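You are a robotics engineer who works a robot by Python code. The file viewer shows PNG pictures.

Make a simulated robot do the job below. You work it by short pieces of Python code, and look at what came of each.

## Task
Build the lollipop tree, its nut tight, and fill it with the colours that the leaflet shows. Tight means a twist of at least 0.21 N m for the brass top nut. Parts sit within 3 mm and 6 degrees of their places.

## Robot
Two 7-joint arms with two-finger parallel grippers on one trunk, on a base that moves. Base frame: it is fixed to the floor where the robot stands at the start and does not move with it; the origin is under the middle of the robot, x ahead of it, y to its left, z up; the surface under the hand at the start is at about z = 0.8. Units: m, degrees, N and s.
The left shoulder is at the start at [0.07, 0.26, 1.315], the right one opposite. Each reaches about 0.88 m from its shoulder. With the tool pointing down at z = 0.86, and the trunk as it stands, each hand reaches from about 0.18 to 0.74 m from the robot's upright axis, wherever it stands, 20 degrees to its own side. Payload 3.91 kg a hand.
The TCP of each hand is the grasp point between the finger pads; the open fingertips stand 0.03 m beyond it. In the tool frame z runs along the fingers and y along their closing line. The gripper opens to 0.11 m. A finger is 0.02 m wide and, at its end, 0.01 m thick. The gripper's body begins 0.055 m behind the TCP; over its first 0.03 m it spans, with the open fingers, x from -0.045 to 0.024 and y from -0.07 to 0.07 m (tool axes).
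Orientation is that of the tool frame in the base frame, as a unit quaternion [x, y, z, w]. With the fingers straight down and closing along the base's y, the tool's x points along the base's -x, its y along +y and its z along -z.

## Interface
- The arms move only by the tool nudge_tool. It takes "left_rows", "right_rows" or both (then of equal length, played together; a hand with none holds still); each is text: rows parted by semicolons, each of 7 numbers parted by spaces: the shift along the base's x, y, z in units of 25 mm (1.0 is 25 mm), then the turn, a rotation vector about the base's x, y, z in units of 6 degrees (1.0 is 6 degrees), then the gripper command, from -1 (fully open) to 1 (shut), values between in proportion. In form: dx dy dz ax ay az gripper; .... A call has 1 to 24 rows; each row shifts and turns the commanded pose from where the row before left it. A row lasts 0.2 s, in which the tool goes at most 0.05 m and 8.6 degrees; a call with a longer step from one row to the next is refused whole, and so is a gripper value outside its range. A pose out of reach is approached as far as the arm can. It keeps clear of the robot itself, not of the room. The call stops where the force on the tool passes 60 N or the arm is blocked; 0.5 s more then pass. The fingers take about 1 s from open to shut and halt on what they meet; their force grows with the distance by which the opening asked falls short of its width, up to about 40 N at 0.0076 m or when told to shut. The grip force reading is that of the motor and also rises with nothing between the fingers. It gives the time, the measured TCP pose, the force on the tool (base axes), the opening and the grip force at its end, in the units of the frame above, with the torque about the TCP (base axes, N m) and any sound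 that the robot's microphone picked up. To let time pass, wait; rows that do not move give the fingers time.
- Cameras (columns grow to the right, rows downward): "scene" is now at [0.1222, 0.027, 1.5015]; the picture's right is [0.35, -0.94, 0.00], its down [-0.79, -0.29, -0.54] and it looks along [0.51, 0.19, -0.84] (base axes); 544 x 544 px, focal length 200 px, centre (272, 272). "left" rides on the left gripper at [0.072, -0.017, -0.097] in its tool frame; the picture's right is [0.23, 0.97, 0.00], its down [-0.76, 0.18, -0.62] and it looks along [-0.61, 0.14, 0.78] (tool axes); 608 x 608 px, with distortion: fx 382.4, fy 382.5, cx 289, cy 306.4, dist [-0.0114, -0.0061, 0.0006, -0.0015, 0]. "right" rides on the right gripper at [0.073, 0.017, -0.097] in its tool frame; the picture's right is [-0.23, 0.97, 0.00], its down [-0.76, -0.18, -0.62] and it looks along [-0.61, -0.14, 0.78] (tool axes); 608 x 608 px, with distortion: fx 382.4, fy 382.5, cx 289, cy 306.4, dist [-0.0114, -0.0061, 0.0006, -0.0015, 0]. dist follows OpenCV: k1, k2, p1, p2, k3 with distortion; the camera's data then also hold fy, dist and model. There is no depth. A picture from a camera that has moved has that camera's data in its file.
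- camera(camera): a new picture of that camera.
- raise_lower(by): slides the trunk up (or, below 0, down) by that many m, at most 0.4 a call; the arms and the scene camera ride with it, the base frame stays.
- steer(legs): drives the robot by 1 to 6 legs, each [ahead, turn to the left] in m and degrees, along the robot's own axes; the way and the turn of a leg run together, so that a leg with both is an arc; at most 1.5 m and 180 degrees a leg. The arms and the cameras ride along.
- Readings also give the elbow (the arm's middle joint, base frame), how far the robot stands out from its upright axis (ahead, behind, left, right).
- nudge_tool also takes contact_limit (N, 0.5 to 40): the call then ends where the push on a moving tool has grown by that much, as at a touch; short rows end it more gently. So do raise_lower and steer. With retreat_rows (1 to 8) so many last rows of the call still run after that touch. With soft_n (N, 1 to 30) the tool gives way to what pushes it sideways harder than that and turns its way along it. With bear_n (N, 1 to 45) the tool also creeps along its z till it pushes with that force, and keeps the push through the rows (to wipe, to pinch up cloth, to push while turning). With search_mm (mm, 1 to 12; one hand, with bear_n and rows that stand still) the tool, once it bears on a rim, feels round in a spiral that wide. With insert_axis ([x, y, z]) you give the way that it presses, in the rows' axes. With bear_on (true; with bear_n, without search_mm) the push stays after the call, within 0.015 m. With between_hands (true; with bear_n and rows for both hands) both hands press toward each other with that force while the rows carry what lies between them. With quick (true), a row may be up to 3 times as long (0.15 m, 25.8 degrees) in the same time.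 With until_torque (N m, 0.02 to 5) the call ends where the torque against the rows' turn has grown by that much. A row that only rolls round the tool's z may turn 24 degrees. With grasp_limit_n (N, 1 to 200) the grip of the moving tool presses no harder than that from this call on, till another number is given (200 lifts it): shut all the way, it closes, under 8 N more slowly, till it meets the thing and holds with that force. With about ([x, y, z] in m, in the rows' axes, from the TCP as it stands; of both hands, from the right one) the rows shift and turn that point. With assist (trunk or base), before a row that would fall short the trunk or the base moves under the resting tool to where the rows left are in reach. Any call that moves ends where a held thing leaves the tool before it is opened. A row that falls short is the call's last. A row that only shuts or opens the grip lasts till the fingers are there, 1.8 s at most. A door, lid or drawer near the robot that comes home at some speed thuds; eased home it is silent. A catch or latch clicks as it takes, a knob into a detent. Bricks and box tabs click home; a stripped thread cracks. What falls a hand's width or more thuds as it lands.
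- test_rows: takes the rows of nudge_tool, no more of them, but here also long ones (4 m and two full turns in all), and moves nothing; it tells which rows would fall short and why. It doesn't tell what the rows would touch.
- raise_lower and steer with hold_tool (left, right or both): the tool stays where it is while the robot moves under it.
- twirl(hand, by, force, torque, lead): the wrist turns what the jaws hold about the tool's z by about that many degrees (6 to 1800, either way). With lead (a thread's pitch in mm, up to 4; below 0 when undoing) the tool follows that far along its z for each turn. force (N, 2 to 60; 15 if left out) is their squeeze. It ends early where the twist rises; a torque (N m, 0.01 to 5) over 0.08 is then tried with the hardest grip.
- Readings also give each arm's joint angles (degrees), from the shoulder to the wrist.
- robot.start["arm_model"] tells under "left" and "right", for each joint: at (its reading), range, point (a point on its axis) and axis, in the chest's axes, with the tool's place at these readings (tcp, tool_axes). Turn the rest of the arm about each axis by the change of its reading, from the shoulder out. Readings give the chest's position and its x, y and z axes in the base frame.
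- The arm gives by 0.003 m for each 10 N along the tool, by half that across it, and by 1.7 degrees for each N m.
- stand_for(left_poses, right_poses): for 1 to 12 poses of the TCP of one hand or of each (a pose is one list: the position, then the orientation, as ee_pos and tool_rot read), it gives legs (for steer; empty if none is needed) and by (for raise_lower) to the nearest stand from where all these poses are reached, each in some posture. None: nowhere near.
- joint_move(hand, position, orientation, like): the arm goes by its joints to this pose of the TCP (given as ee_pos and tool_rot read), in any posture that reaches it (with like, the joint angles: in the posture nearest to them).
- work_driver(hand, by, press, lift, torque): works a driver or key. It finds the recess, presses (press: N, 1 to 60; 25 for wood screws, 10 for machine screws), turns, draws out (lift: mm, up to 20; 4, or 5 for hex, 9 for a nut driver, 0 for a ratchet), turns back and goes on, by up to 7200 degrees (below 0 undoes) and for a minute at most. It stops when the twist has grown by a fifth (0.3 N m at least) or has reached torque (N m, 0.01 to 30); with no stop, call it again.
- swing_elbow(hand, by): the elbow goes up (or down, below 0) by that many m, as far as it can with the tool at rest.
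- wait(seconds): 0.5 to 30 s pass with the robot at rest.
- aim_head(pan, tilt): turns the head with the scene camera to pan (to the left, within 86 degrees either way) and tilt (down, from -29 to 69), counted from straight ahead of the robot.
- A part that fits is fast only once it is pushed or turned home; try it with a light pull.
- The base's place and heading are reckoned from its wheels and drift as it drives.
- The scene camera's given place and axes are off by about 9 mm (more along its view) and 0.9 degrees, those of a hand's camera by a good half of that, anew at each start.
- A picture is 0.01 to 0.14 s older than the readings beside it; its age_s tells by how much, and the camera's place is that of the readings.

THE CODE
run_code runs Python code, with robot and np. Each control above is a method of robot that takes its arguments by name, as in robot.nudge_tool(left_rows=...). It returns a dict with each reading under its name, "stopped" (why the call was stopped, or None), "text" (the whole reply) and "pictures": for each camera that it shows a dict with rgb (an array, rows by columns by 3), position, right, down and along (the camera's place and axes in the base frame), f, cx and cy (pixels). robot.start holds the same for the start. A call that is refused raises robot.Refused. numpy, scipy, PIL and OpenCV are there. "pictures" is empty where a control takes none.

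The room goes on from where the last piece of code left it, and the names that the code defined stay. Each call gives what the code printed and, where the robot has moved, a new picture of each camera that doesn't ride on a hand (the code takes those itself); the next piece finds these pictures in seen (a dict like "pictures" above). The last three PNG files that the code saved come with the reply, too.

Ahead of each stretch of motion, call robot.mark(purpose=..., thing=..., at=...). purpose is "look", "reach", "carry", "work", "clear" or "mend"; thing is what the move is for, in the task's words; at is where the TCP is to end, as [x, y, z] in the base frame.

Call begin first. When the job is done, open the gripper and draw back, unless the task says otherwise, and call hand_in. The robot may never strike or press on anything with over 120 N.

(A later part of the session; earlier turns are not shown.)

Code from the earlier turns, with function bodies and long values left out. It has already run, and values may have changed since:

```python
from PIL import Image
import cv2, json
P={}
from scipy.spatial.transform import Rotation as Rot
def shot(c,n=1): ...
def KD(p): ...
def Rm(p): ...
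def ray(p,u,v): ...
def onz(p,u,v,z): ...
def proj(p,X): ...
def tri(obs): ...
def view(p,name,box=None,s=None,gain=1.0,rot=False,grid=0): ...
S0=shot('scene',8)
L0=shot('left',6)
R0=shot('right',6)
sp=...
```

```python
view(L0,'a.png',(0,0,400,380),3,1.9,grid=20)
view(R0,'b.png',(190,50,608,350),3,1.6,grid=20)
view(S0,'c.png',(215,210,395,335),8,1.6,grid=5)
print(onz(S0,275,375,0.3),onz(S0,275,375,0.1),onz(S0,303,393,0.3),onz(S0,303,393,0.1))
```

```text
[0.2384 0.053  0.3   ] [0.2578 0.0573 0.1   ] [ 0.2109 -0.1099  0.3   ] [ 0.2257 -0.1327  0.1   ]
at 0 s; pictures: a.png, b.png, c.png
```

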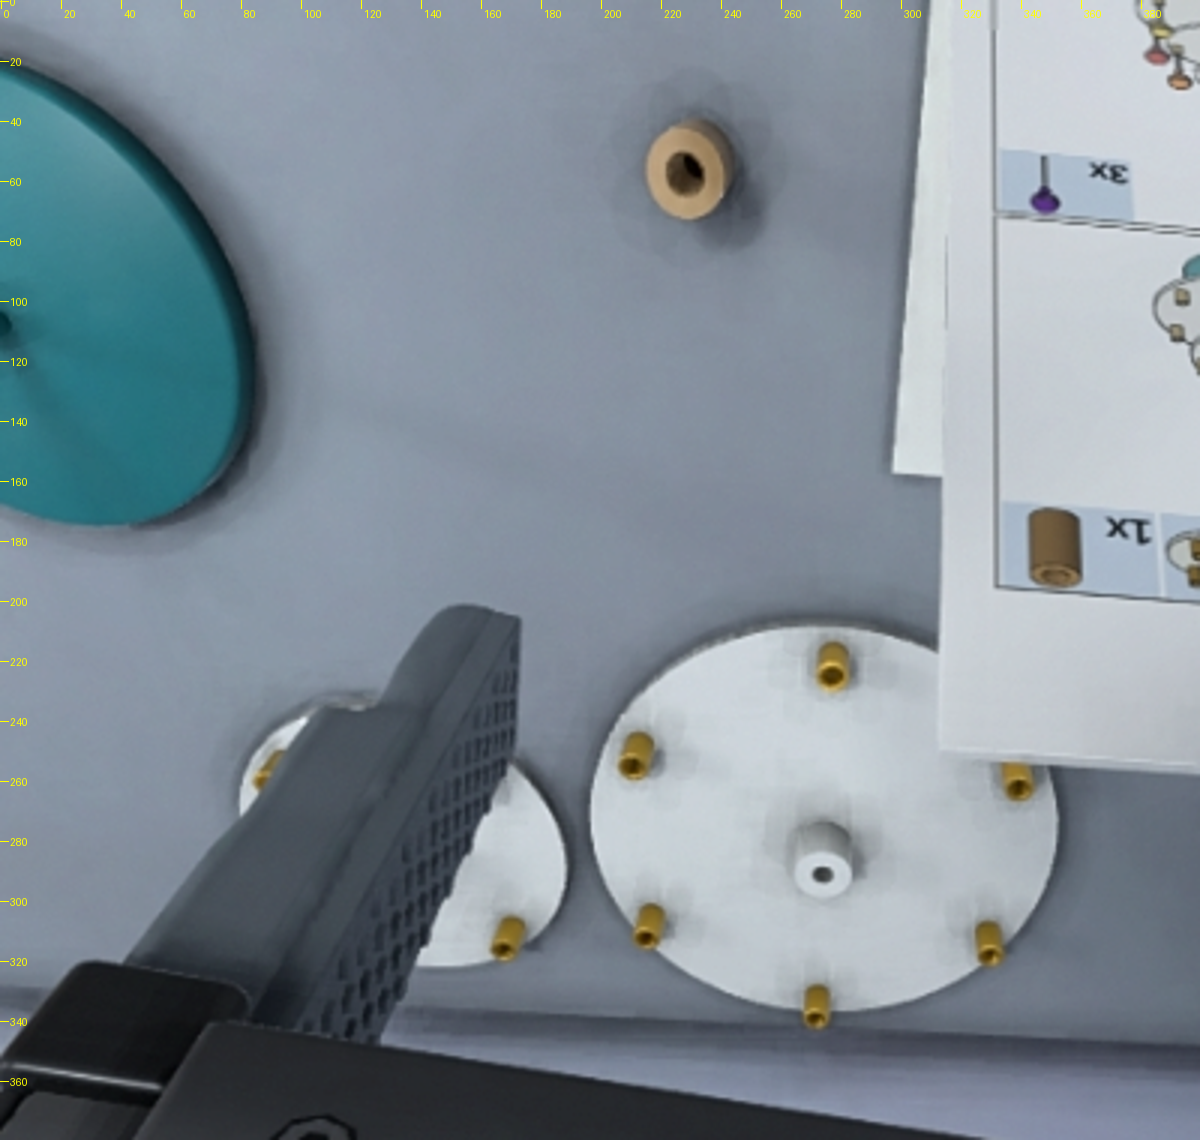

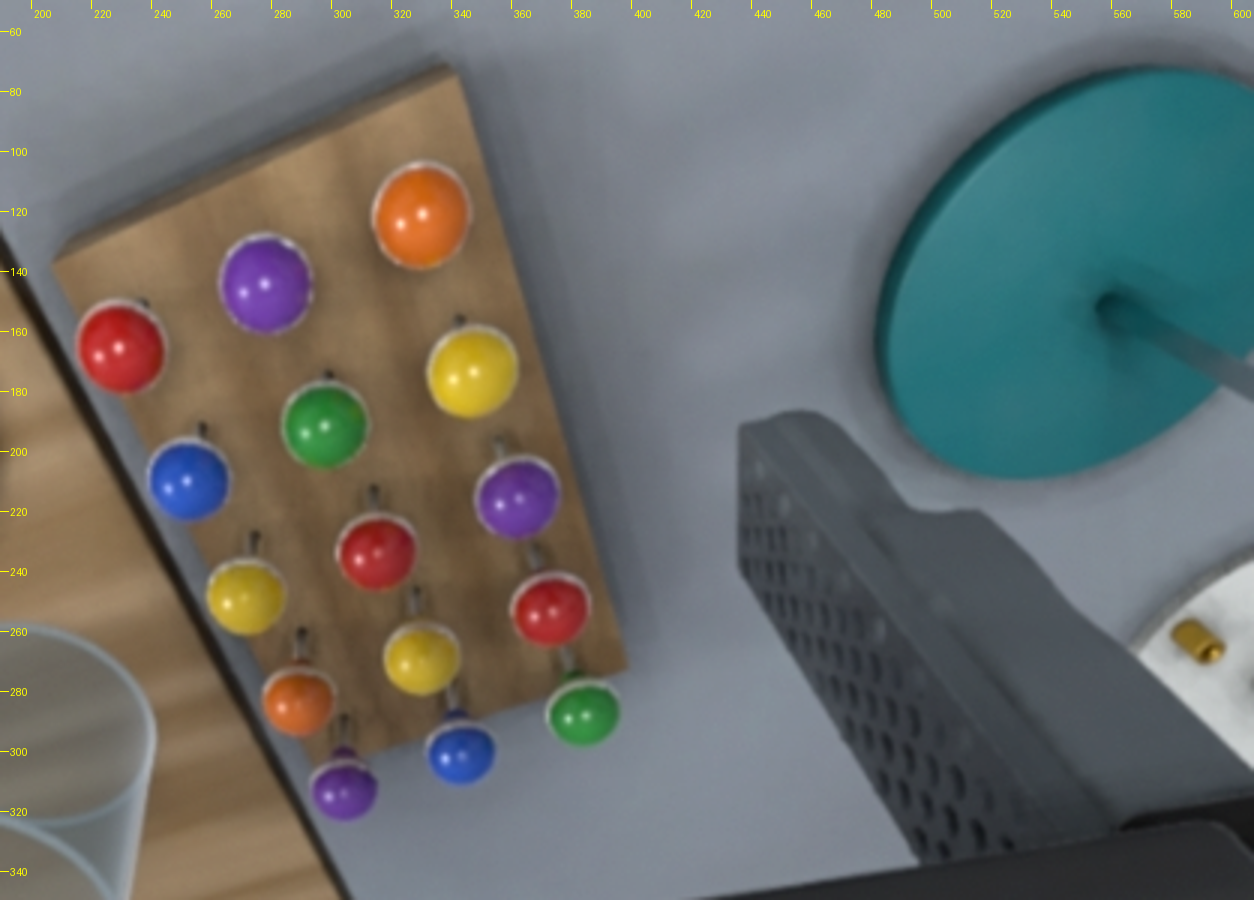

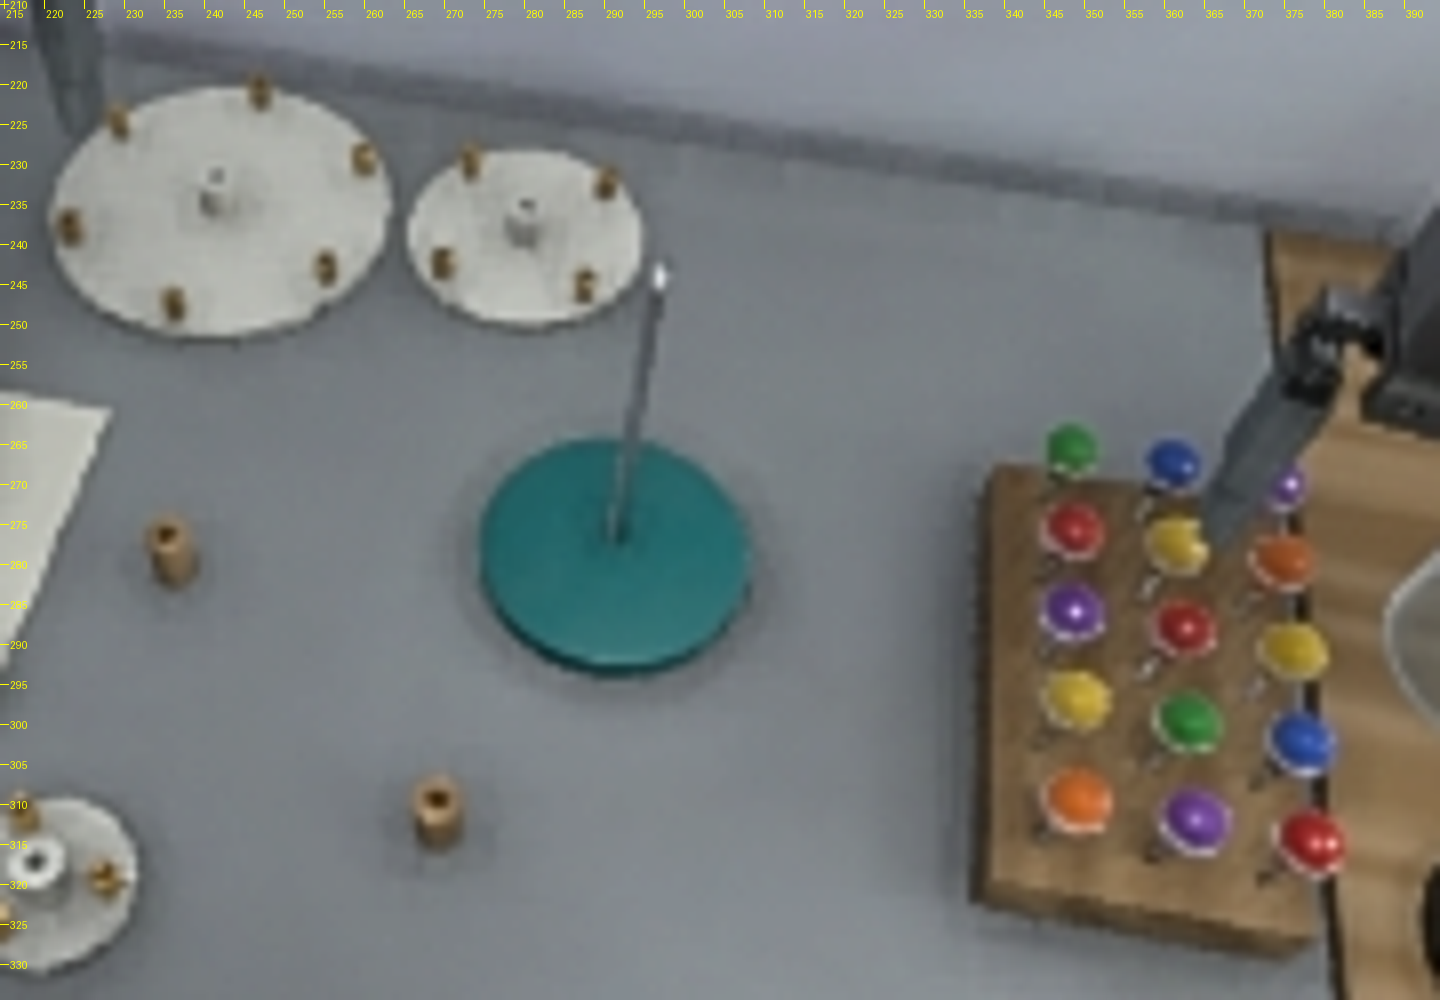

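```python
from scipy.optimize import least_squares
from scipy.sparse import lil_matrix
IM={'S0':S0,'L0':L0,'R0':R0}
OBS=[]  # (img, point, u, v, sigma)
def add(img,box,s,d,sig=0.6):
    global OBS
    for k,(X,Y) in d.items():
        OBS=[o for o in OBS if not(o[0]==img and o[1]==k)]
        OBS.append((img,k,box[0]+X/s-.5,box[1]+Y/s-.5,sig))
add('S0',(215,210),8,{'spA':(167,535),'bigH':(217,176),'midH':(527,205),'b3':(260,86),'b2':(364,154),'b1':(326,262),'b0':(174,299),'b5':(69,221),'b4':(119,117),
 'm2':(470,156),'m1':(607,178),'m0':(585,281),'m3':(443,258),'l40':(1071,449),'l41':(1173,465),'l30':(1073,529),'l31':(1177,544),'l32':(1282,560),'l20':(1073,611),'l21':(1184,627),'l22':(1294,650),'l10':(1076,699),'l11':(1188,720),'l12':(1302,741),'l00':(1078,800),'l01':(1196,820),'l02':(1312,843),'foot':(112,410),'rodB':(619,538),'blkFL':(995,465),'blkNL':(988,903)},0.4)
add('S0',(90,195),9,{'lfTR':(1087,247)},0.4)
add('L0',(0,0),3,{'spA':(685,173),'bigH':(822,874),'b0':(831,676),'b1':(633,766),'b2':(646,937),'b3':(815,1017),'b4':(990,955),'b5':(1019,787),'m2':(503,948),'foot':(893,473),'lfTR':(940,750)})
add('R0',(190,50),3,{'l00':(421,214),'l01':(266,284),'l02':(121,346),'l10':(472,371),'l11':(325,424),'l12':(188,479),'l20':(517,497),'l21':(377,551),'l22':(246,596),'l30':(551,608),'l31':(422,658),'l32':(299,700),'l40':(583,712),'l41':(461,752),'l42':(344,788),'blkNL':(458,77),'blkFL':(627,668),'rodB':(1112,307),'m0':(1213,651)})
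CORR={'scene':np.zeros(6),'left':np.zeros(6),'right':np.zeros(6)}
def cor(p,c=None):
    if c is None: c=CORR[p['name']]
    R=Rm(p); q=dict(p); q['position']=np.array(p['position'])+R@c[3:]
    R2=R@Rot.from_rotvec(c[:3]).as_matrix(); q['right'],q['down'],q['along']=R2[:,0],R2[:,1],R2[:,2]
    return q
ZG=[['b%d'%i for i in range(6)]+['m%d'%i for i in range(4)],['bigH','midH'],['l%d%d'%(i,j) for i in range(5) for j in range(3)],['blkFL','blkNL']]
PT={}
EXTRA=[]
def BA(verbose=True,imsig=(0.0006,0.0003)):
    names=sorted({o[1] for o in OBS}); ims=sorted({o[0] for o in OBS})
    for n in names:
        if n not in PT:
            oo=[(cor(IM[o[0]]),o[2],o[3]) for o in OBS if o[1]==n]
            PT[n]=tri(oo)[0] if len(oo)>1 else onz(*oo[0],0.79)
    cams=['scene','left','right']; ni=len(ims)
    x0=np.concatenate([CORR[c] for c in cams]+[np.zeros(6*ni)]+[PT[n] for n in names]); o0=18+6*ni
    idx={n:i for i,n in enumerate(names)}
    byim={i:[o for o in OBS if o[0]==i] for i in ims}
    def res(x,split=False):
        X=x[o0:].reshape(-1,3); r=[]; det=[]
        for j,i in enumerate(ims):
            p=IM[i]; c=x[6*cams.index(p['name']):][:6]+x[18+6*j:24+6*j]; oo=byim[i]
            e=proj(cor(p,c),X[[idx[o[1]] for o in oo]])-np.array([[o[2],o[3]] for o in oo])
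            det+= [(i,o[1],ee) for o,ee in zip(oo,e)]
            r.append((e/np.array([o[4] for o in oo])[:,None]).ravel())
        if split: return det
        r.append(x[0:6]/np.array([.01,.01,.01,.005,.005,.009]))
        for k in (1,2): r.append(x[6*k:6*k+6]/np.array([.006,.006,.006,.003,.003,.005]))
        r.append((x[18:o0].reshape(-1,6)/np.array([imsig[0]]*3+[imsig[1]]*3)).ravel())
        for g in ZG:
            z=np.array([X[idx[n],2] for n in g if n in idx])
            if len(z)>1: r.append((z-z.mean())/0.0005)
        for f in EXTRA: r.append(np.atleast_1d(f({n:X[idx[n]] for n in names})))
        r.append((X[:,2]-0.8)/1.0)
        return np.concatenate(r)
    s=least_squares(res,x0,loss='soft_l1',f_scale=2,x_scale=0.001)
    for k,c in enumerate(cams): CORR[c]=s.x[6*k:6*k+6]
    for n in names: PT[n]=s.x[o0+3*idx[n]:o0+3*idx[n]+3]
    cov=np.linalg.inv(s.jac.T@s.jac); sd=np.sqrt(np.diag(cov))
    for k,c in enumerate(cams): print(c,np.degrees(CORR[c][:3]).round(2),(CORR[c][3:]*1e3).round(1),'sd',np.degrees(sd[6*k:6*k+3]).round(2),(sd[6*k+3:6*k+6]*1e3).round(1))
    det=res(s.x,True); print('rms',np.sqrt(np.mean([e@e for _,_,e in det])/2),[(i,n,e.round(1)) for i,n,e in det if np.hypot(*e)>1.5])
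    if verbose:
        for n in (names if verbose is True else verbose): print(n,PT[n].round(4),(sd[o0+3*idx[n]:][:3]*1e3).round(1))
BA()
```

```text
scene [ 0.98 -0.22 -0.28] [ -0.3  -0.7 -13.6] sd [0.3  0.27 0.27] [3.8 3.8 5.3]
left [-0.04 -0.18  0.22] [-1.   0.7 -1.3] sd [0.29 0.32 0.31] [2.9 2.7 4.2]
right [ 0.26 -0.14 -0.41] [ 1.  -1.4  4.1] sd [0.33 0.31 0.3 ] [2.9 2.7 4.2]
rms 0.2542117289946249 [('S0', 'blkNL', array([-0.2, -2.5]))]
b0 [0.6306 0.3967 0.8069] [4.9 4.3 7. ]
b1 [0.6881 0.326  0.8069] [5.6 3.9 7. ]
b2 [0.7777 0.3406 0.8069] [6.7 4.1 7. ]
b3 [0.8098 0.4259 0.8069] [7.2 5.  7. ]
b4 [0.7529 0.4974 0.8069] [6.5 5.7 7. ]
b5 [0.6625 0.4829 0.8069] [5.4 5.4 7. ]
bigH [0.7176 0.411  0.8169] [7.2 4.7 8.8]
blkFL [ 0.6824 -0.0671  0.8053] [6.4 3.6 7.9]
blkNL [ 0.4465 -0.107   0.8053] [3.9 3.5 7.9]
foot [0.5564 0.4036 0.7873] [4.5 4.4 8. ]
l00 [ 0.4704 -0.1269  0.8633] [3.8 3.5 6.6]
l01 [ 0.4793 -0.1753  0.8633] [4.  3.9 6.6]
l02 [ 0.4871 -0.2234  0.8632] [4.1 4.4 6.7]
l10 [ 0.5189 -0.1186  0.8633] [4.2 3.5 6.6]
l11 [ 0.5256 -0.1671  0.8633] [4.3 3.8 6.7]
l12 [ 0.5339 -0.2155  0.8633] [4.5 4.3 6.7]
l20 [ 0.5643 -0.1097  0.8633] [4.6 3.5 6.6]
l21 [ 0.5738 -0.1592  0.8633] [4.8 3.8 6.7]
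l22 [ 0.5808 -0.2079  0.8633] [4.9 4.3 6.7]
l30 [ 0.6098 -0.1025  0.8633] [5.1 3.5 6.6]
l31 [ 0.6204 -0.1509  0.8633] [5.3 3.8 6.7]
l32 [ 0.6289 -0.1994  0.8632] [5.4 4.3 6.7]
l40 [ 0.6582 -0.0946  0.8633] [5.7 3.5 6.6]
l41 [ 0.667  -0.143   0.8633] [5.8 3.8 6.7]
l42 [ 0.6749 -0.1915  0.8633] [6.1 4.3 6.7]
lfTR [0.5185 0.3976 1.0517] [4.4 3.5 5.7]
m0 [0.7271 0.1794 0.8069] [6.  3.5 7. ]
m1 [0.811  0.1926 0.8069] [7.3 3.8 7. ]
m2 [0.799  0.2771 0.8069] [6.9 3.8 7. ]
m3 [0.7143 0.2629 0.8069] [6.3 4.  7. ]
midH [0.763  0.2279 0.8169] [8.4 4.1 8.8]
rodB [0.5646 0.1069 0.8087] [4.8 3.4 7.6]
spA [0.4771 0.322  0.8195] [3.8 3.5 6.7]
at 0 s; pictures: none, as the robot has not moved
```

```python
Sc=cor(S0); ZT=0.785
def sp_(box,s,X,Y): return box[0]+X/s-.5, box[1]+Y/s-.5
BL=onz(Sc,*sp_((90,195),9,240,765),ZT);BR=onz(Sc,*sp_((90,195),9,1103,940),ZT);TR=PT['lfTR'];TL=onz(Sc,*sp_((90,195),9,62,92),TR[2])
print(BL,BR,TR,TL)
for k,uv,z in [('spC',(174.9,307.8),0.83),('spB',(269.2,309.5),0.825),('smallH',(218.9,317.2),0.817)]: print(k,onz(Sc,*uv,z))
for z in np.arange(0.96,1.04,0.01): print(round(z,2),proj(Sc,[*PT['rodB'][:2],z]))
print('table front',onz(Sc,384,377,ZT),onz(Sc,195,335,ZT),'back',onz(Sc,373,239,ZT),onz(Sc,150,204,ZT))
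R0m=np.diag([-1.,1,-1])
def ori(yaw=0,tilt=0,roll=0): return Rot.from_euler('z',yaw,degrees=True)*Rot.from_euler('y',-tilt,degrees=True)*Rot.from_matrix(R0m)*Rot.from_euler('z',roll,degrees=True)
cur=dict(robot.start)
def pos(h): return np.array(cur[h+'_ee_pos'])
def rot(h): return Rot.from_quat(cur[h+'_tool_rot'])
GRIP={'left':-1.,'right':-1.}
def gw(w): return float(np.clip(1-2*w/0.11,-1,1))
def fmt(rows): return '; '.join(' '.join('%.4f'%v for v in r) for r in rows)
def row(dp,dr,g): return [*(np.array(dp)/0.025),*(np.degrees(dr)/6),g]
def test(h,p,R,p0=None,R0_=None):
    rows=[row(np.array(p)-pos(h),(R*rot(h).inv()).as_rotvec(),GRIP[h])]
    return robot.test_rows(**{h+'_rows':fmt(rows)})['text']
def P7(p,R): return [*map(float,p),*map(float,R.as_quat())]
for nm,h,p,R in [('look','left',(0.28,0.55,1.12),ori(0,12)),('spC','left',(0.265,0.47,0.83),ori(0,40)),('small','left',(0.285,0.29,0.83),ori(-30,40)),('spA','left',(0.465,0.322,0.83),ori(0,40)),('big','left',(0.705,0.40,0.825),ori(30,40)),('big0','left',(0.718,0.41,0.835),ori(0,0)),('mid','left',(0.75,0.228,0.825),ori(0,40)),('treeL','left',(0.555,0.107,1.04),ori(-20,40)),('treeLlow','left',(0.555,0.107,0.85),ori(-20,40)),('spB','right',(0.375,0.13,0.83),ori(40,40)),('treeR','right',(0.555,0.1,1.04),ori(30,40)),('l40','right',(0.658,-0.095,0.88),ori(0,0)),('farsock','right',(0.63,0.17,0.93),ori(45,0))]:
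    print(nm,'|',test(h,p,R))
```

```text
[0.2997 0.8057 0.785 ] [0.3644 0.3766 0.785 ] [0.5185 0.3976 1.0517] [0.4525 0.8239 1.0517]
spC [0.2694 0.4639 0.83  ]
spB [0.3876 0.1392 0.825 ]
smallH [0.2982 0.3005 0.817 ]
0.96 [[295.3673 253.503 ]]
0.97 [[295.6432 251.6938]]
0.98 [[295.9257 249.8411]]
0.99 [[296.215  247.9435]]
1.0 [[296.5115 245.9992]]
1.01 [[296.8153 244.0065]]
1.02 [[297.1268 241.9636]]
1.03 [[297.4463 239.8685]]
1.04 [[297.774  237.7193]]
table front [ 0.3173 -0.286   0.785 ] [0.2166 0.3609 0.785 ] back [ 0.929  -0.1968  0.785 ] [0.7593 1.0069 0.785 ]
look | left hand would fall short: row 1 (row 1: joint 3, 5 at its end (1 is at the shoulder); short by 0.097 m and 4.0 degrees; another posture of the arm reaches the last pose; with assist the robot looks for a place from which the rows are in reach)
spC | every row is in reach
small | every row is in reach
spA | every row is in reach
big | every row is in reach
big0 | left hand would fall short: row 1 (row 1: joint 3 at its end (1 is at the shoulder); short by 0.067 m and 0.0 degrees; the last pose is in reach with the trunk moved by -0.1 m; with assist the robot looks for a place from which the rows are in reach)
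mid | every row is in reach
treeL | every row is in reach
treeLlow | every row is in reach
spB | right hand would fall short: row 1 (row 1: joint 2, 7 at its end (1 is at the shoulder); short by 0.105 m and 14.0 degrees; another posture of the arm reaches the last pose; with assist the robot looks for a place from which the rows are in reach)
treeR | right hand would fall short: row 1 (row 1: joint 3, 7 at its end (1 is at the shoulder); short by 0.072 m and 12.0 degrees; another posture of the arm reaches the last pose; with assist the robot looks for a place from which the rows are in reach)
l40 | right hand would fall short: row 1 (row 1: joint 3, 7 at its end (1 is at the shoulder); short by 0.268 m and 1.0 degrees; another posture of the arm reaches the last pose; with assist the robot looks for a place from which the rows are in reach)
farsock | right hand would fall short: row 1 (row 1: joint 3, 7 at its end (1 is at the shoulder); short by 0.372 m and 40.0 degrees; no clear posture reaches the last pose from here; with assist the robot looks for a place from which the rows are in reach)
at 0 s; pictures: scene
```

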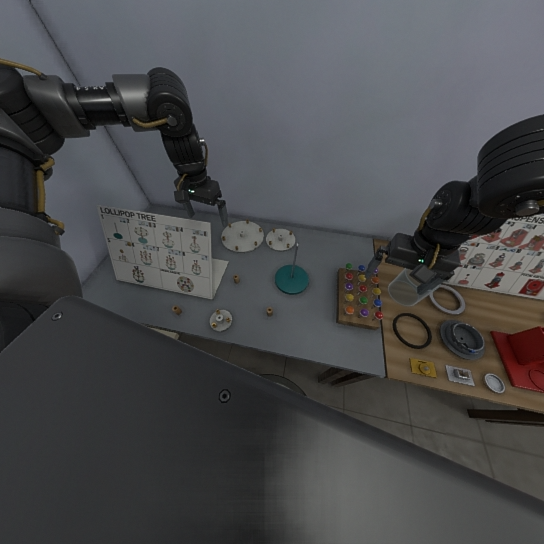

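```python
AM=robot.start['arm_model']
def rodr(a,t):
    K=np.array([[0,-a[2],a[1]],[a[2],0,-a[0]],[-a[1],a[0],0]]); return np.eye(3)+np.sin(t)*K+(1-np.cos(t))*K@K
MD={h:dict(at=np.array(AM[h]['at']),lim=np.array(AM[h]['range']),pt=np.array(AM[h]['point']),ax=np.array([np.array(a)/np.linalg.norm(a) for a in AM[h]['axis']]),tcp=np.array(AM[h]['tcp']),T=np.array(AM[h]['tool_axes']).T) for h in ('left','right')}
def fk(h,q,chest=None):
    m=MD[h]; R=np.eye(3); t=np.array(cur['chest position'] if chest is None else chest,float); pts=[];axs=[]
    for i in range(7):
        pts.append(R@m['pt'][i]+t); axs.append(R@m['ax'][i])
        Ri=rodr(m['ax'][i],np.radians(q[i]-m['at'][i])); t=t+R@(m['pt'][i]-Ri@m['pt'][i]); R=R@Ri
    return R@m['tcp']+t,R@m['T'],np.array(pts),np.array(axs)
def ik(h,p,R,q0,chest=None,it=60,center=0.0):
    m=MD[h]; q=np.array(q0,float); Rt=R.as_matrix(); lo,hi=m['lim'][:,0]+1,m['lim'][:,1]-1
    for k in range(it):
        x,Rx,pts,axs=fk(h,q,chest)
        e=np.r_[p-x,0.3*Rot.from_matrix(Rt@Rx.T).as_rotvec()]
        if np.linalg.norm(e)<2e-4 and (center==0 or k>25): break
        J=np.vstack([np.cross(axs,x-pts).T,0.3*axs.T]); free=np.ones(7,bool)
        for _ in range(3):
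            Jf=J*free; Ji=Jf.T@np.linalg.inv(Jf@Jf.T+1e-4*np.eye(6)); dq=Ji@e
            if center and k<25:
                g=-((q-(lo+hi)/2)/((hi-lo)/2))**5*free; dq=dq+center*(np.eye(7)-Ji@Jf)@g
            dq=np.degrees(dq); dq*=min(1,20/max(1e-9,abs(dq).max()))
            bad=((q<=lo)&(dq<0))|((q>=hi)&(dq>0))
            if not (bad&free).any(): break
            free&=~bad
        q=np.clip(q+dq,lo,hi)
    x,Rx,pts,axs=fk(h,q,chest)
    return q,np.linalg.norm(np.r_[p-x,0.3*Rot.from_matrix(Rt@Rx.T).as_rotvec()]),pts
def margin(h,q): m=MD[h]['lim']; return np.minimum(q-m[:,0],m[:,1]-q).min()
rng=np.random.default_rng(0)
def sols(h,p,R,chest=None,n=14):
    out=[]; m=MD[h]['lim']
    for i in range(n):
        q,e,pts=ik(h,np.array(p),R,rng.uniform(m[:,0]*.8,m[:,1]*.8),chest,center=0.6)
        if e<1e-3 and all(abs(q-o[0]).max()>25 for o in out): out.append((q,pts))
    return sorted(out,key=lambda o:-margin(h,o[0]))
for h in ('left','right'):
    x,R,pts,ax=fk(h,np.zeros(7),[0,0,0]); print(h,x,'\n',R.round(2),'\n',np.c_[pts,ax].round(3))
for nm,h,p,R in [('look','left',(0.28,0.55,1.12),ori(0,12)),('spC','left',(0.265,0.47,0.83),ori(0,40)),('big','left',(0.705,0.40,0.825),ori(30,40)),('treeL','left',(0.555,0.107,1.04),ori(-20,40)),('treeLv','left',(0.565,0.107,1.04),ori(-20,0)),('l40','right',(0.658,-0.095,0.88),ori(0,0)),('l40f','right',(0.658,-0.095,0.88),ori(180,0)),('l40q','right',(0.658,-0.095,0.88),ori(90,0)),('treeR','right',(0.565,0.107,1.04),ori(0,0)),('treeRq','right',(0.565,0.107,1.04),ori(90,0))]:
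    for cz in (1.3143,1.15):
        for q,pts in sols(h,p,R,[0,0,cz])[:3]: print(nm,cz,q.round(0),'elb',pts[3].round(2),'m',round(margin(h,q)))
```

```text
left [ 0.0701  0.2601 -0.8779] 
 [[-1. -0.  0.]
 [-0.  1.  0.]
 [-0.  0. -1.]] 
 [[ 0.07   0.188  0.     0.    -1.    -0.   ]
 [ 0.07   0.26   0.     1.    -0.     0.   ]
 [ 0.07   0.26  -0.113 -0.    -0.     1.   ]
 [ 0.101  0.26  -0.378  0.    -1.    -0.   ]
 [ 0.07   0.26  -0.61   1.    -0.     0.   ]
 [ 0.07   0.26  -0.688  0.    -1.    -0.   ]
 [ 0.07   0.26  -0.743 -0.    -0.     1.   ]]
right [ 0.0701 -0.2602 -0.8778] 
 [[-1.  0.  0.]
 [ 0.  1.  0.]
 [-0.  0. -1.]] 
 [[ 0.07  -0.188  0.     0.    -1.    -0.   ]
 [ 0.07  -0.26   0.    -1.     0.    -0.   ]
 [ 0.07  -0.26  -0.113  0.     0.    -1.   ]
 [ 0.101 -0.26  -0.378 -0.    -1.    -0.   ]
 [ 0.07  -0.26  -0.61  -1.     0.    -0.   ]
 [ 0.07  -0.26  -0.688 -0.    -1.    -0.   ]
 [ 0.07  -0.26  -0.743  0.     0.    -1.   ]]
look 1.3143 [ 24. 121. -42. 133. -50.   5. 120.] elb [0.02 0.6  1.49] m 11
look 1.3143 [127.  18. 100. 133.  61.   5. 119.] elb [0.35 0.41 1.52] m 11
look 1.15 [145.   4.  86. 126.  62.  33. 130.] elb [0.29 0.32 1.46] m 18
look 1.15 [ 29. 133. -20. 125. -64.  33. 119.] elb [-0.02  0.54  1.38] m 14
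spC 1.3143 [-37.  15.  40. 118. -53. -32.  38.] elb [-0.13  0.38  1.01] m 26
spC 1.3143 [-10.  79. -74. 119.  41. -30.  63.] elb [0.06 0.63 1.21] m 25
spC 1.3143 [156. 102. 123. 119.  36. -29.  62.] elb [0.04 0.62 1.21] m 14
big 1.3143 [ 40.  26. -43.  56. -14. -53.  77.] elb [0.31 0.41 1.06] m 49
big 1.3143 [ 33.  16. -20.  56.   6. -54.  39.] elb [0.29 0.35 1.02] m 39
big 1.3143 [ 32.   7.  -4.  55.  19. -51.  14.] elb [0.3  0.31 1.01] m 30
big 1.15 [ 42.  26. -18.  78. -42. -77.  81.] elb [0.32 0.42 0.91] m 38
big 1.15 [ 36.  13. -12.  79.  31. -79.   5.] elb [0.31 0.34 0.87] m 36
big 1.15 [ 36.  20. -13.  81.  -5. -81.  42.] elb [0.31 0.38 0.88] m 34
treeL 1.3143 [ 86.  27. -96. 117. -67. -44. 151.] elb [0.42 0.4  1.28] m 17
treeL 1.3143 [  23.    1.  -29.  118.   30. -100.  -17.] elb [0.25 0.25 0.98] m 15
treeL 1.15 [ 116.   25. -103.  121.  -67.  -20.  166.] elb [0.39 0.39 1.3 ] m 6
treeLv 1.3143 [ 100.   10. -111.   84.  -72.   12.  143.] elb [0.44 0.3  1.37] m 12
treeLv 1.15 [ 122.    9. -116.   84.  -73.   33.  143.] elb [0.4  0.29 1.34] m 11
l40 1.3143 [ 47. -13. -13.  45.  16. -93.   2.] elb [ 0.36 -0.17  1.09] m 10
l40 1.3143 [  77.  -16.  134.   18.   57.   38. -109.] elb [ 0.43 -0.18  1.21] m 7
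l40 1.3143 [ 53. -18.  -9.  32.  47. -85. -27.] elb [ 0.37 -0.14  1.12] m 5
l40 1.15 [  96.   -4. -115.   41.  -77.   23.  136.] elb [ 0.44 -0.2   1.18] m 7
l40f 1.3143 [  59.   -7.  -16.   23.  -54.  -77. -112.] elb [ 0.41 -0.21  1.15] m 16
l40f 1.3143 [ 78. -17. 134.  20.  56.  38.  70.] elb [ 0.43 -0.17  1.21] m 6
l40f 1.3143 [  79.  -13. -142.   24.  -54.   37.  -35.] elb [ 0.42 -0.16  1.22] m 5
l40f 1.15 [  99.   -4. -123.   46.  -71.   29.  -38.] elb [ 0.44 -0.21  1.19] m 13
l40q 1.3143 [  48.  -14.  -13.   41.   30.  -91. -100.] elb [ 0.36 -0.16  1.09] m 9
l40q 1.3143 [  79.  -13. -142.   24.  -54.   37.   54.] elb [ 0.42 -0.16  1.22] m 5
l40q 1.3143 [ 80. -19. 139.  29.  50.  37. 152.] elb [ 0.43 -0.16  1.23] m 4
l40q 1.15 [  99.   -4. -123.   46.  -71.   29.   52.] elb [ 0.44 -0.21  1.19] m 13
at 0 s; pictures: none, as the robot has not moved
```

```python
LF=dict(BL=BL,BR=BR,TR=TR,TL=TL)
def rect(p,name=None,s=3.2,box=(0,0,1,1),gain=1.8):
    U=(LF['TR']-LF['TL']+LF['BR']-LF['BL'])/2; V=(LF['BR']-LF['TR']+LF['BL']-LF['TL'])/2; O=LF['TR']-U
    W=int(np.linalg.norm(U)*1000*s*(box[2]-box[0])); H=int(np.linalg.norm(V)*1000*s*(box[3]-box[1]))
    a,b=np.meshgrid(np.linspace(box[0],box[2],W),np.linspace(box[1],box[3],H))
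    X=O+a.reshape(-1,1)*U+b.reshape(-1,1)*V
    uv=fproj(cor(p),X).astype(np.float32).reshape(H,W,2)
    im=np.clip(cv2.remap(p['rgb'],uv[...,0],uv[...,1],cv2.INTER_CUBIC).astype(float)*gain,0,255).astype(np.uint8)
    if name: Image.fromarray(im).save(name)
    return im
def fproj(p,X):
    K,D=KD(p); c=(np.atleast_2d(X)-np.array(p['position']))@Rm(p); x=c[:,0]/c[:,2]; y=c[:,1]/c[:,2]; r2=x*x+y*y
    k=1+D[0]*r2+D[1]*r2*r2
    return np.c_[K[0,0]*(x*k+2*D[2]*x*y+D[3]*(r2+2*x*x))+K[0,2],K[1,1]*(y*k+D[2]*(r2+2*y*y)+2*D[3]*x*y)+K[1,2]]
rect(S0,'a.png',3,gain=1.5); rect(L0,'b.png',6,(0.55,0,1,0.75))
def mkrows(h,wps,p0=None,Rs=None,g0=None,v=0.042,w=7.5,ease=True):
    """wps: list of (p,R,grip or None); rounded path through them, cut into rows"""
    p0=pos(h) if p0 is None else np.array(p0); Rs=rot(h) if Rs is None else Rs; g0=GRIP[h] if g0 is None else g0
    Ps=[p0];Rr=[Rs];G=[g0]
    for wp in wps:
        Ps.append(np.array(wp[0],float)); Rr.append(wp[1] if len(wp)>1 and wp[1] is not None else Rr[-1]); G.append(wp[2] if len(wp)>2 and wp[2] is not None else G[-1])
    from scipy.spatial.transform import Slerp
    L=[max(np.linalg.norm(Ps[i+1]-Ps[i])/v,np.degrees((Rr[i+1]*Rr[i].inv()).magnitude())/w,1e-3) for i in range(len(Ps)-1)]
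    T=np.r_[0,np.cumsum(L)]; sl=Slerp(T,Rot.concatenate(Rr)); Ps=np.array(Ps)
    n=int(np.ceil(T[-1]+(1.0 if ease and T[-1]>1.5 else 0)-1e-6)); n=max(n,1)
    wts=np.ones(n)
    if ease and T[-1]>1.5: wts[0]=wts[-1]=0.5
    ts=np.clip(np.r_[0,np.cumsum(wts)]/wts.sum()*T[-1],0,T[-1])
    PP=np.c_[[np.interp(ts,T,Ps[:,k]) for k in range(3)]].T; RR=sl(ts); GG=np.interp(ts,T,G)
    return [row(PP[i+1]-PP[i],(RR[i+1]*RR[i].inv()).as_rotvec(),GG[i+1]) for i in range(n)]
def tp(h,wps,**k):
    rows=mkrows(h,wps,**k); return len(rows),robot.test_rows(**{h+'_rows':fmt(rows[:24])})['text']
for p,R in [((0.27,0.55,1.06),ori(0,25)),((0.27,0.52,1.02),ori(0,35)),((0.29,0.52,1.06),ori(0,20)),((0.30,0.53,1.08),ori(0,10)),((0.28,0.53,1.04),ori(-10,25))]:
    print(p,tp('left',[((0.42,0.42,1.125),ori(0,5)),(p,R)]))
    print('  then',tp('left',[((0.42,0.42,1.125),ori(0,5)),(p,R),((0.255,0.465,0.86),ori(0,40))]))
```

```text
(0.27, 0.55, 1.06) (9, 'left hand would fall short: row 6, 7, 8, 9 (row 6: joint 5 at its end (1 is at the shoulder); short by 0.017 m and 2.0 degrees; another posture of the arm reaches the last pose; with assist the robot looks for a place from which the rows are in reach)')
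  then (14, 'left hand would fall short: row 6, 7, 8 (row 6: joint 3, 5 at its end (1 is at the shoulder); short by 0.028 m and 3.0 degrees; another posture of the arm reaches the last pose; with assist the robot looks for a place from which the rows are in reach)')
(0.27, 0.52, 1.02) (9, 'every row is in reach')
  then (13, 'left hand would fall short: row 12, 13 (row 12: joint 2, 3 at its end (1 is at the shoulder); short by 0.009 m and 0.0 degrees; another posture of the arm reaches the last pose; with assist the robot looks for a place from which the rows are in reach)')
(0.29, 0.52, 1.06) (8, 'left hand would fall short: row 6, 7, 8 (row 6: joint 3, 5 at its end (1 is at the shoulder); short by 0.014 m and 1.0 degrees; another posture of the arm reaches the last pose; with assist the robot looks for a place from which the rows are in reach)')
  then (13, 'left hand would fall short: row 6, 7 (row 6: joint 3, 5 at its end (1 is at the shoulder); short by 0.022 m and 2.0 degrees; another posture of the arm reaches the last pose; with assist the robot looks for a place from which the rows are in reach)')
(0.3, 0.53, 1.08) (8, 'left hand would fall short: row 6, 7, 8 (row 6: joint 3, 5 at its end (1 is at the shoulder); short by 0.007 m and 0.0 degrees; another posture of the arm reaches the last pose; with assist the robot looks for a place from which the rows are in reach)')
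  then (13, 'left hand would fall short: row 6, 7 (row 6: joint 3, 5 at its end (1 is at the shoulder); short by 0.029 m and 1.0 degrees; another posture of the arm reaches the last pose; with assist the robot looks for a place from which the rows are in reach)')
(0.28, 0.53, 1.04) (8, 'every row is in reach')
  then (13, 'left hand would fall short: row 12, 13 (row 12: joint 2, 3 at its end (1 is at the shoulder); short by 0.004 m and 0.0 degrees; another posture of the arm reaches the last pose; with assist the robot looks for a place from which the rows are in reach)')
at 0 s; pictures: scene, a.png, b.png
```

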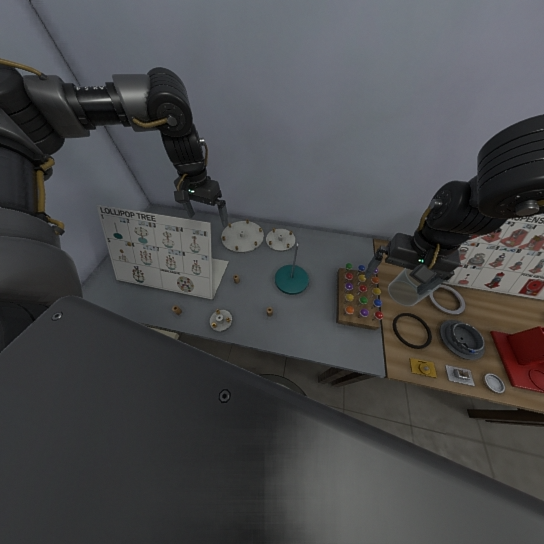

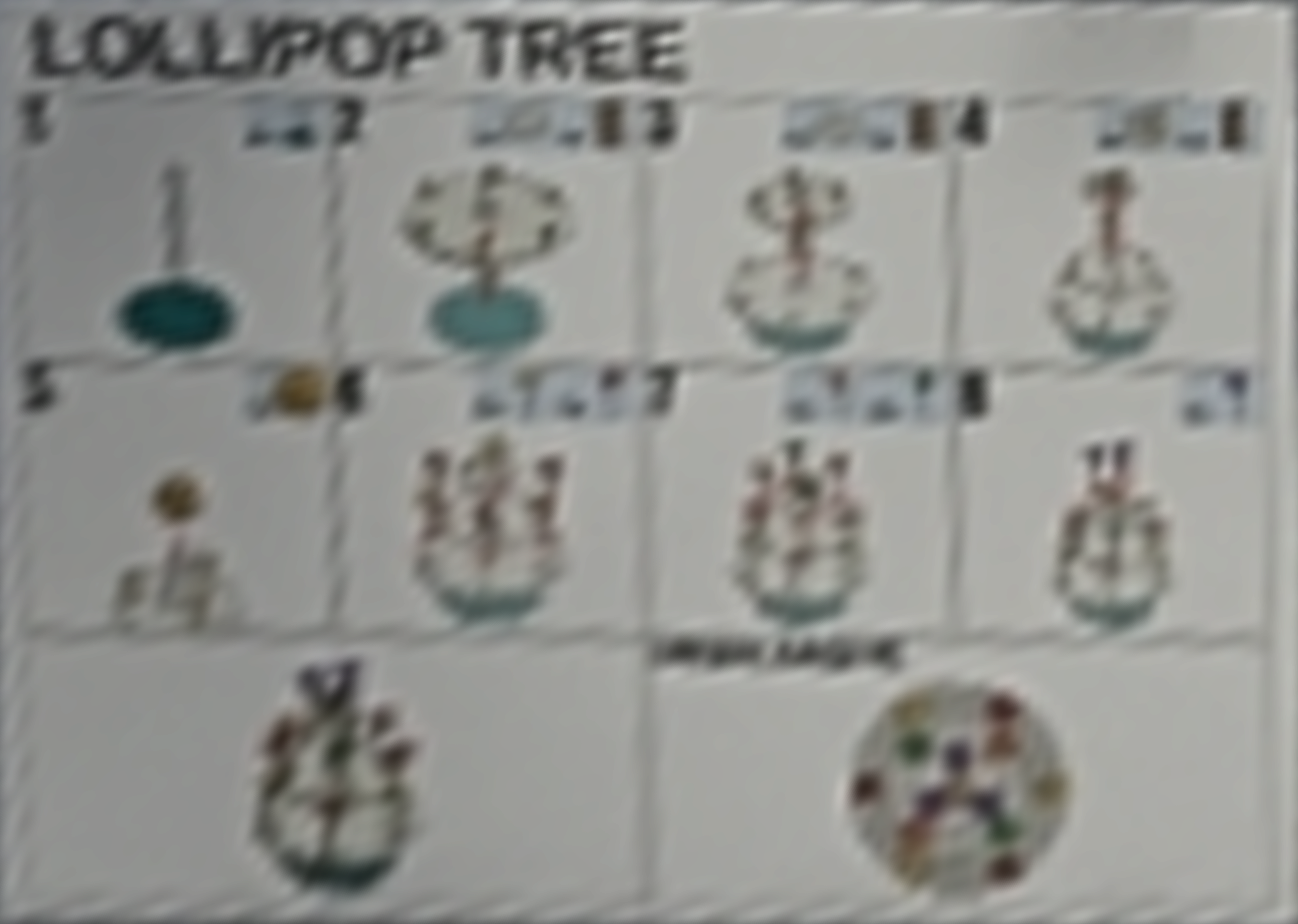

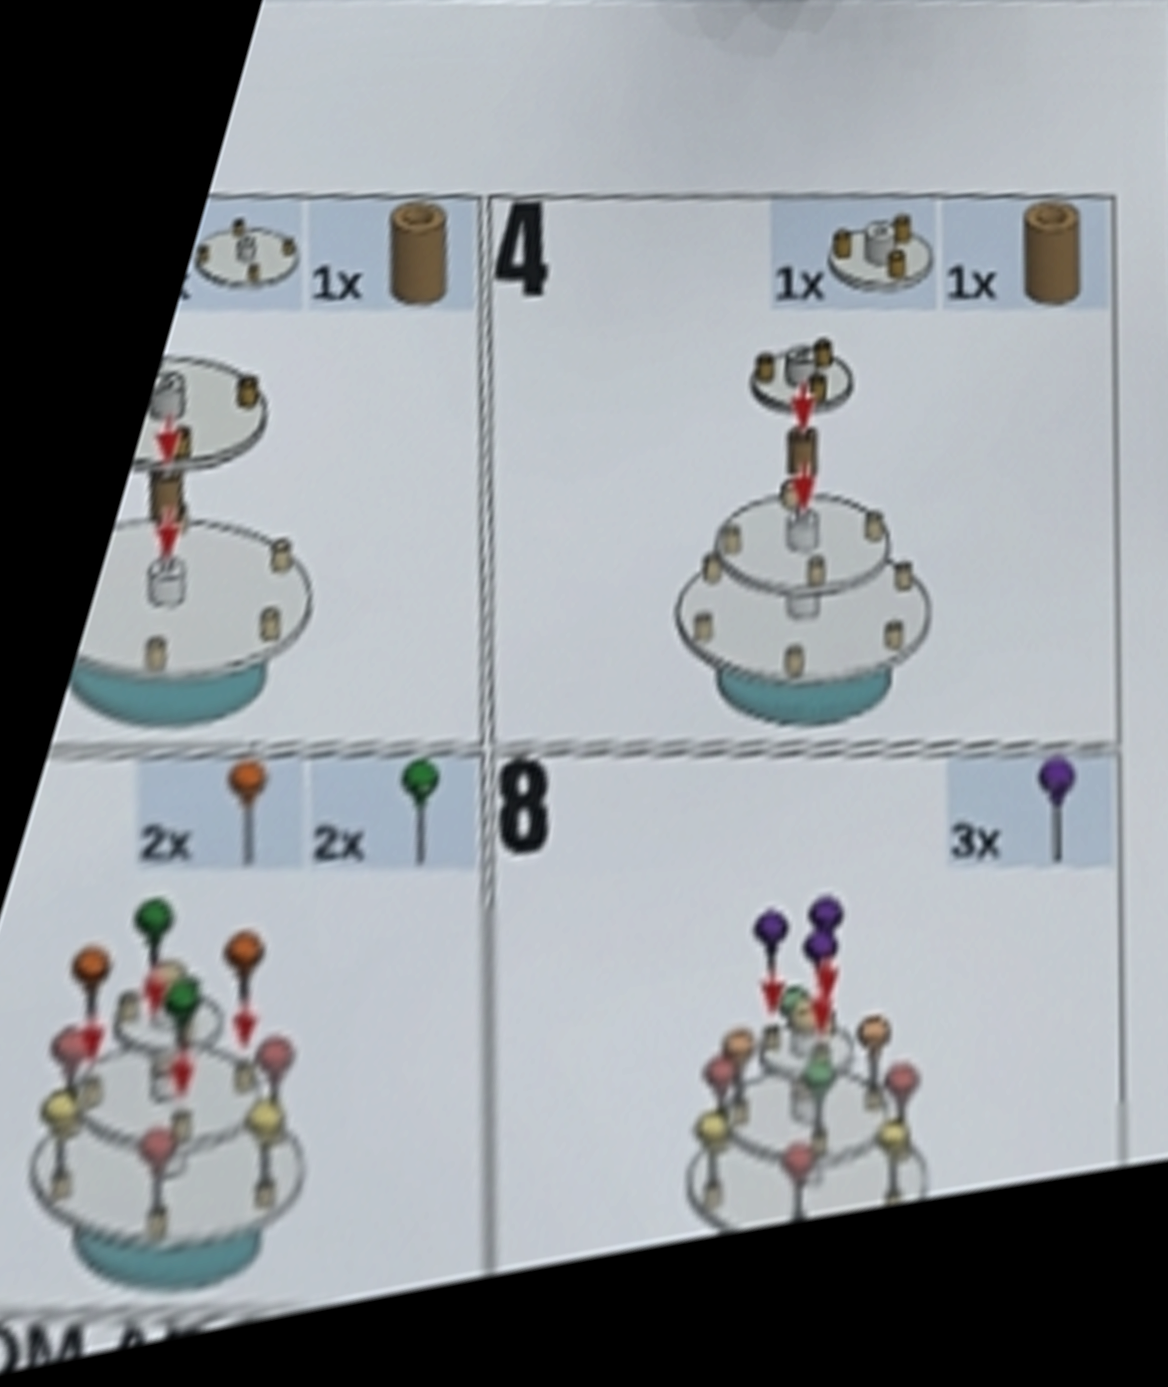

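```python
def selfmotion(h,q0,p,R,chest=None,step=12):
    res=[]
    for sgn in (1,-1):
        q=np.array(q0,float); prev=None; br=[]
        for k in range(60):
            x,Rx,pts,axs=fk(h,q,chest); J=np.vstack([np.cross(axs,x-pts).T,0.3*axs.T]); n=np.linalg.svd(J)[2][-1]
            n=n*sgn*np.sign(n[2]) if prev is None else n*np.sign(n@prev); prev=n
            qn=q+n*step
            if margin(h,qn)<1: break
            q,e,pts=ik(h,p,R,qn,chest)
            if e>1e-3: break
            br.append((q,pts))
        res=res[::-1]+([(np.array(q0,float),fk(h,q0,chest)[2])] if sgn==-1 else [])+br
    return res
q0=np.array(cur['left_joint angles'])
q0,e,_=ik('left',pos('left'),rot('left'),q0+[0,0,0,0,2,0,0])
for q,pts in selfmotion('left',q0,pos('left'),rot('left'))[::2]: print(q.round(0),pts[3].round(2),round(margin('left',q)))
pl,Rl=np.array((0.28,0.53,1.04)),ori(0,25)
print('look')
ql,e,_=ik('left',pl,Rl,[-10,70,-60,125,20,-40,70]); print(e)
SM=selfmotion('left',ql,pl,Rl)
for q,pts in SM[::2]:
    tr=np.array([fk('left',q0+(q-q0)*t)[0] for t in np.linspace(0,1,6)])
    print(q.round(0),pts[3].round(2),round(margin('left',q)),'mid',tr[1].round(2),tr[2].round(2),tr[3].round(2),tr[4].round(2))
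```

```text
[ 111.   50. -110.  104.  -83.   12.  142.] [0.32 0.53 1.4 ] 1
[ 121.   47. -128.  105.  -71.   16.  144.] [0.32 0.52 1.44] 13
[ 129.   41. -144.  107.  -58.   20.  147.] [0.32 0.5  1.48] 3
look
9.106704755410184e-07
[-63. 145. -69. 138.  73. -15. 100.] [0.34 0.5  1.44] 2 mid [0.41 0.37 0.93] [0.29 0.43 0.88] [0.2  0.53 0.93] [0.21 0.58 1.02]
[-49. 141. -64. 137.  55. -16. 101.] [0.29 0.52 1.48] 6 mid [0.42 0.37 0.95] [0.32 0.42 0.89] [0.24 0.51 0.93] [0.23 0.57 1.01]
[-35. 135. -61. 137.  37. -17. 103.] [0.22 0.55 1.51] 7 mid [0.43 0.37 0.97] [0.34 0.41 0.91] [0.27 0.49 0.93] [0.24 0.55 0.99]
[-20. 129. -59. 137.  20. -18. 104.] [0.16 0.57 1.51] 7 mid [0.44 0.37 0.98] [0.37 0.41 0.93] [0.3  0.47 0.93] [0.26 0.53 0.99]
[ -4. 124. -60. 137.   3. -18. 105.] [0.1  0.59 1.5 ] 7 mid [0.45 0.37 1.  ] [0.39 0.4  0.95] [0.32 0.46 0.94] [0.28 0.51 0.98]
[ 13. 119. -63. 137. -13. -18. 107.] [0.05 0.61 1.47] 7 mid [0.46 0.38 1.02] [0.4  0.4  0.97] [0.35 0.45 0.96] [0.3  0.5  0.99]
[ 32. 115. -70. 137. -26. -18. 108.] [0.01 0.62 1.43] 7 mid [0.46 0.39 1.03] [0.41 0.41 0.99] [0.36 0.45 0.97] [0.31 0.49 0.99]
[ 50. 113. -78. 137. -38. -17. 109.] [-0.02  0.62  1.39] 7 mid [0.47 0.4  1.05] [0.42 0.42 1.01] [0.37 0.45 0.99] [0.32 0.49 1.01]
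[ 69. 112. -88. 137. -49. -17. 109.] [-0.04  0.62  1.35] 7 mid [0.47 0.41 1.06] [0.43 0.43 1.03] [0.38 0.47 1.01] [0.33 0.5  1.02]
[ 88. 112. -98. 138. -60. -16. 110.] [-0.05  0.62  1.31] 6 mid [0.47 0.42 1.08] [0.43 0.45 1.05] [0.38 0.48 1.04] [0.33 0.51 1.03]
[ 107.  114. -107.  138.  -71.  -15.  111.] [-0.05  0.62  1.27] 6 mid [0.47 0.43 1.09] [0.43 0.47 1.08] [0.38 0.5  1.06] [0.33 0.52 1.05]
at 0 s; pictures: none, as the robot has not moved
```

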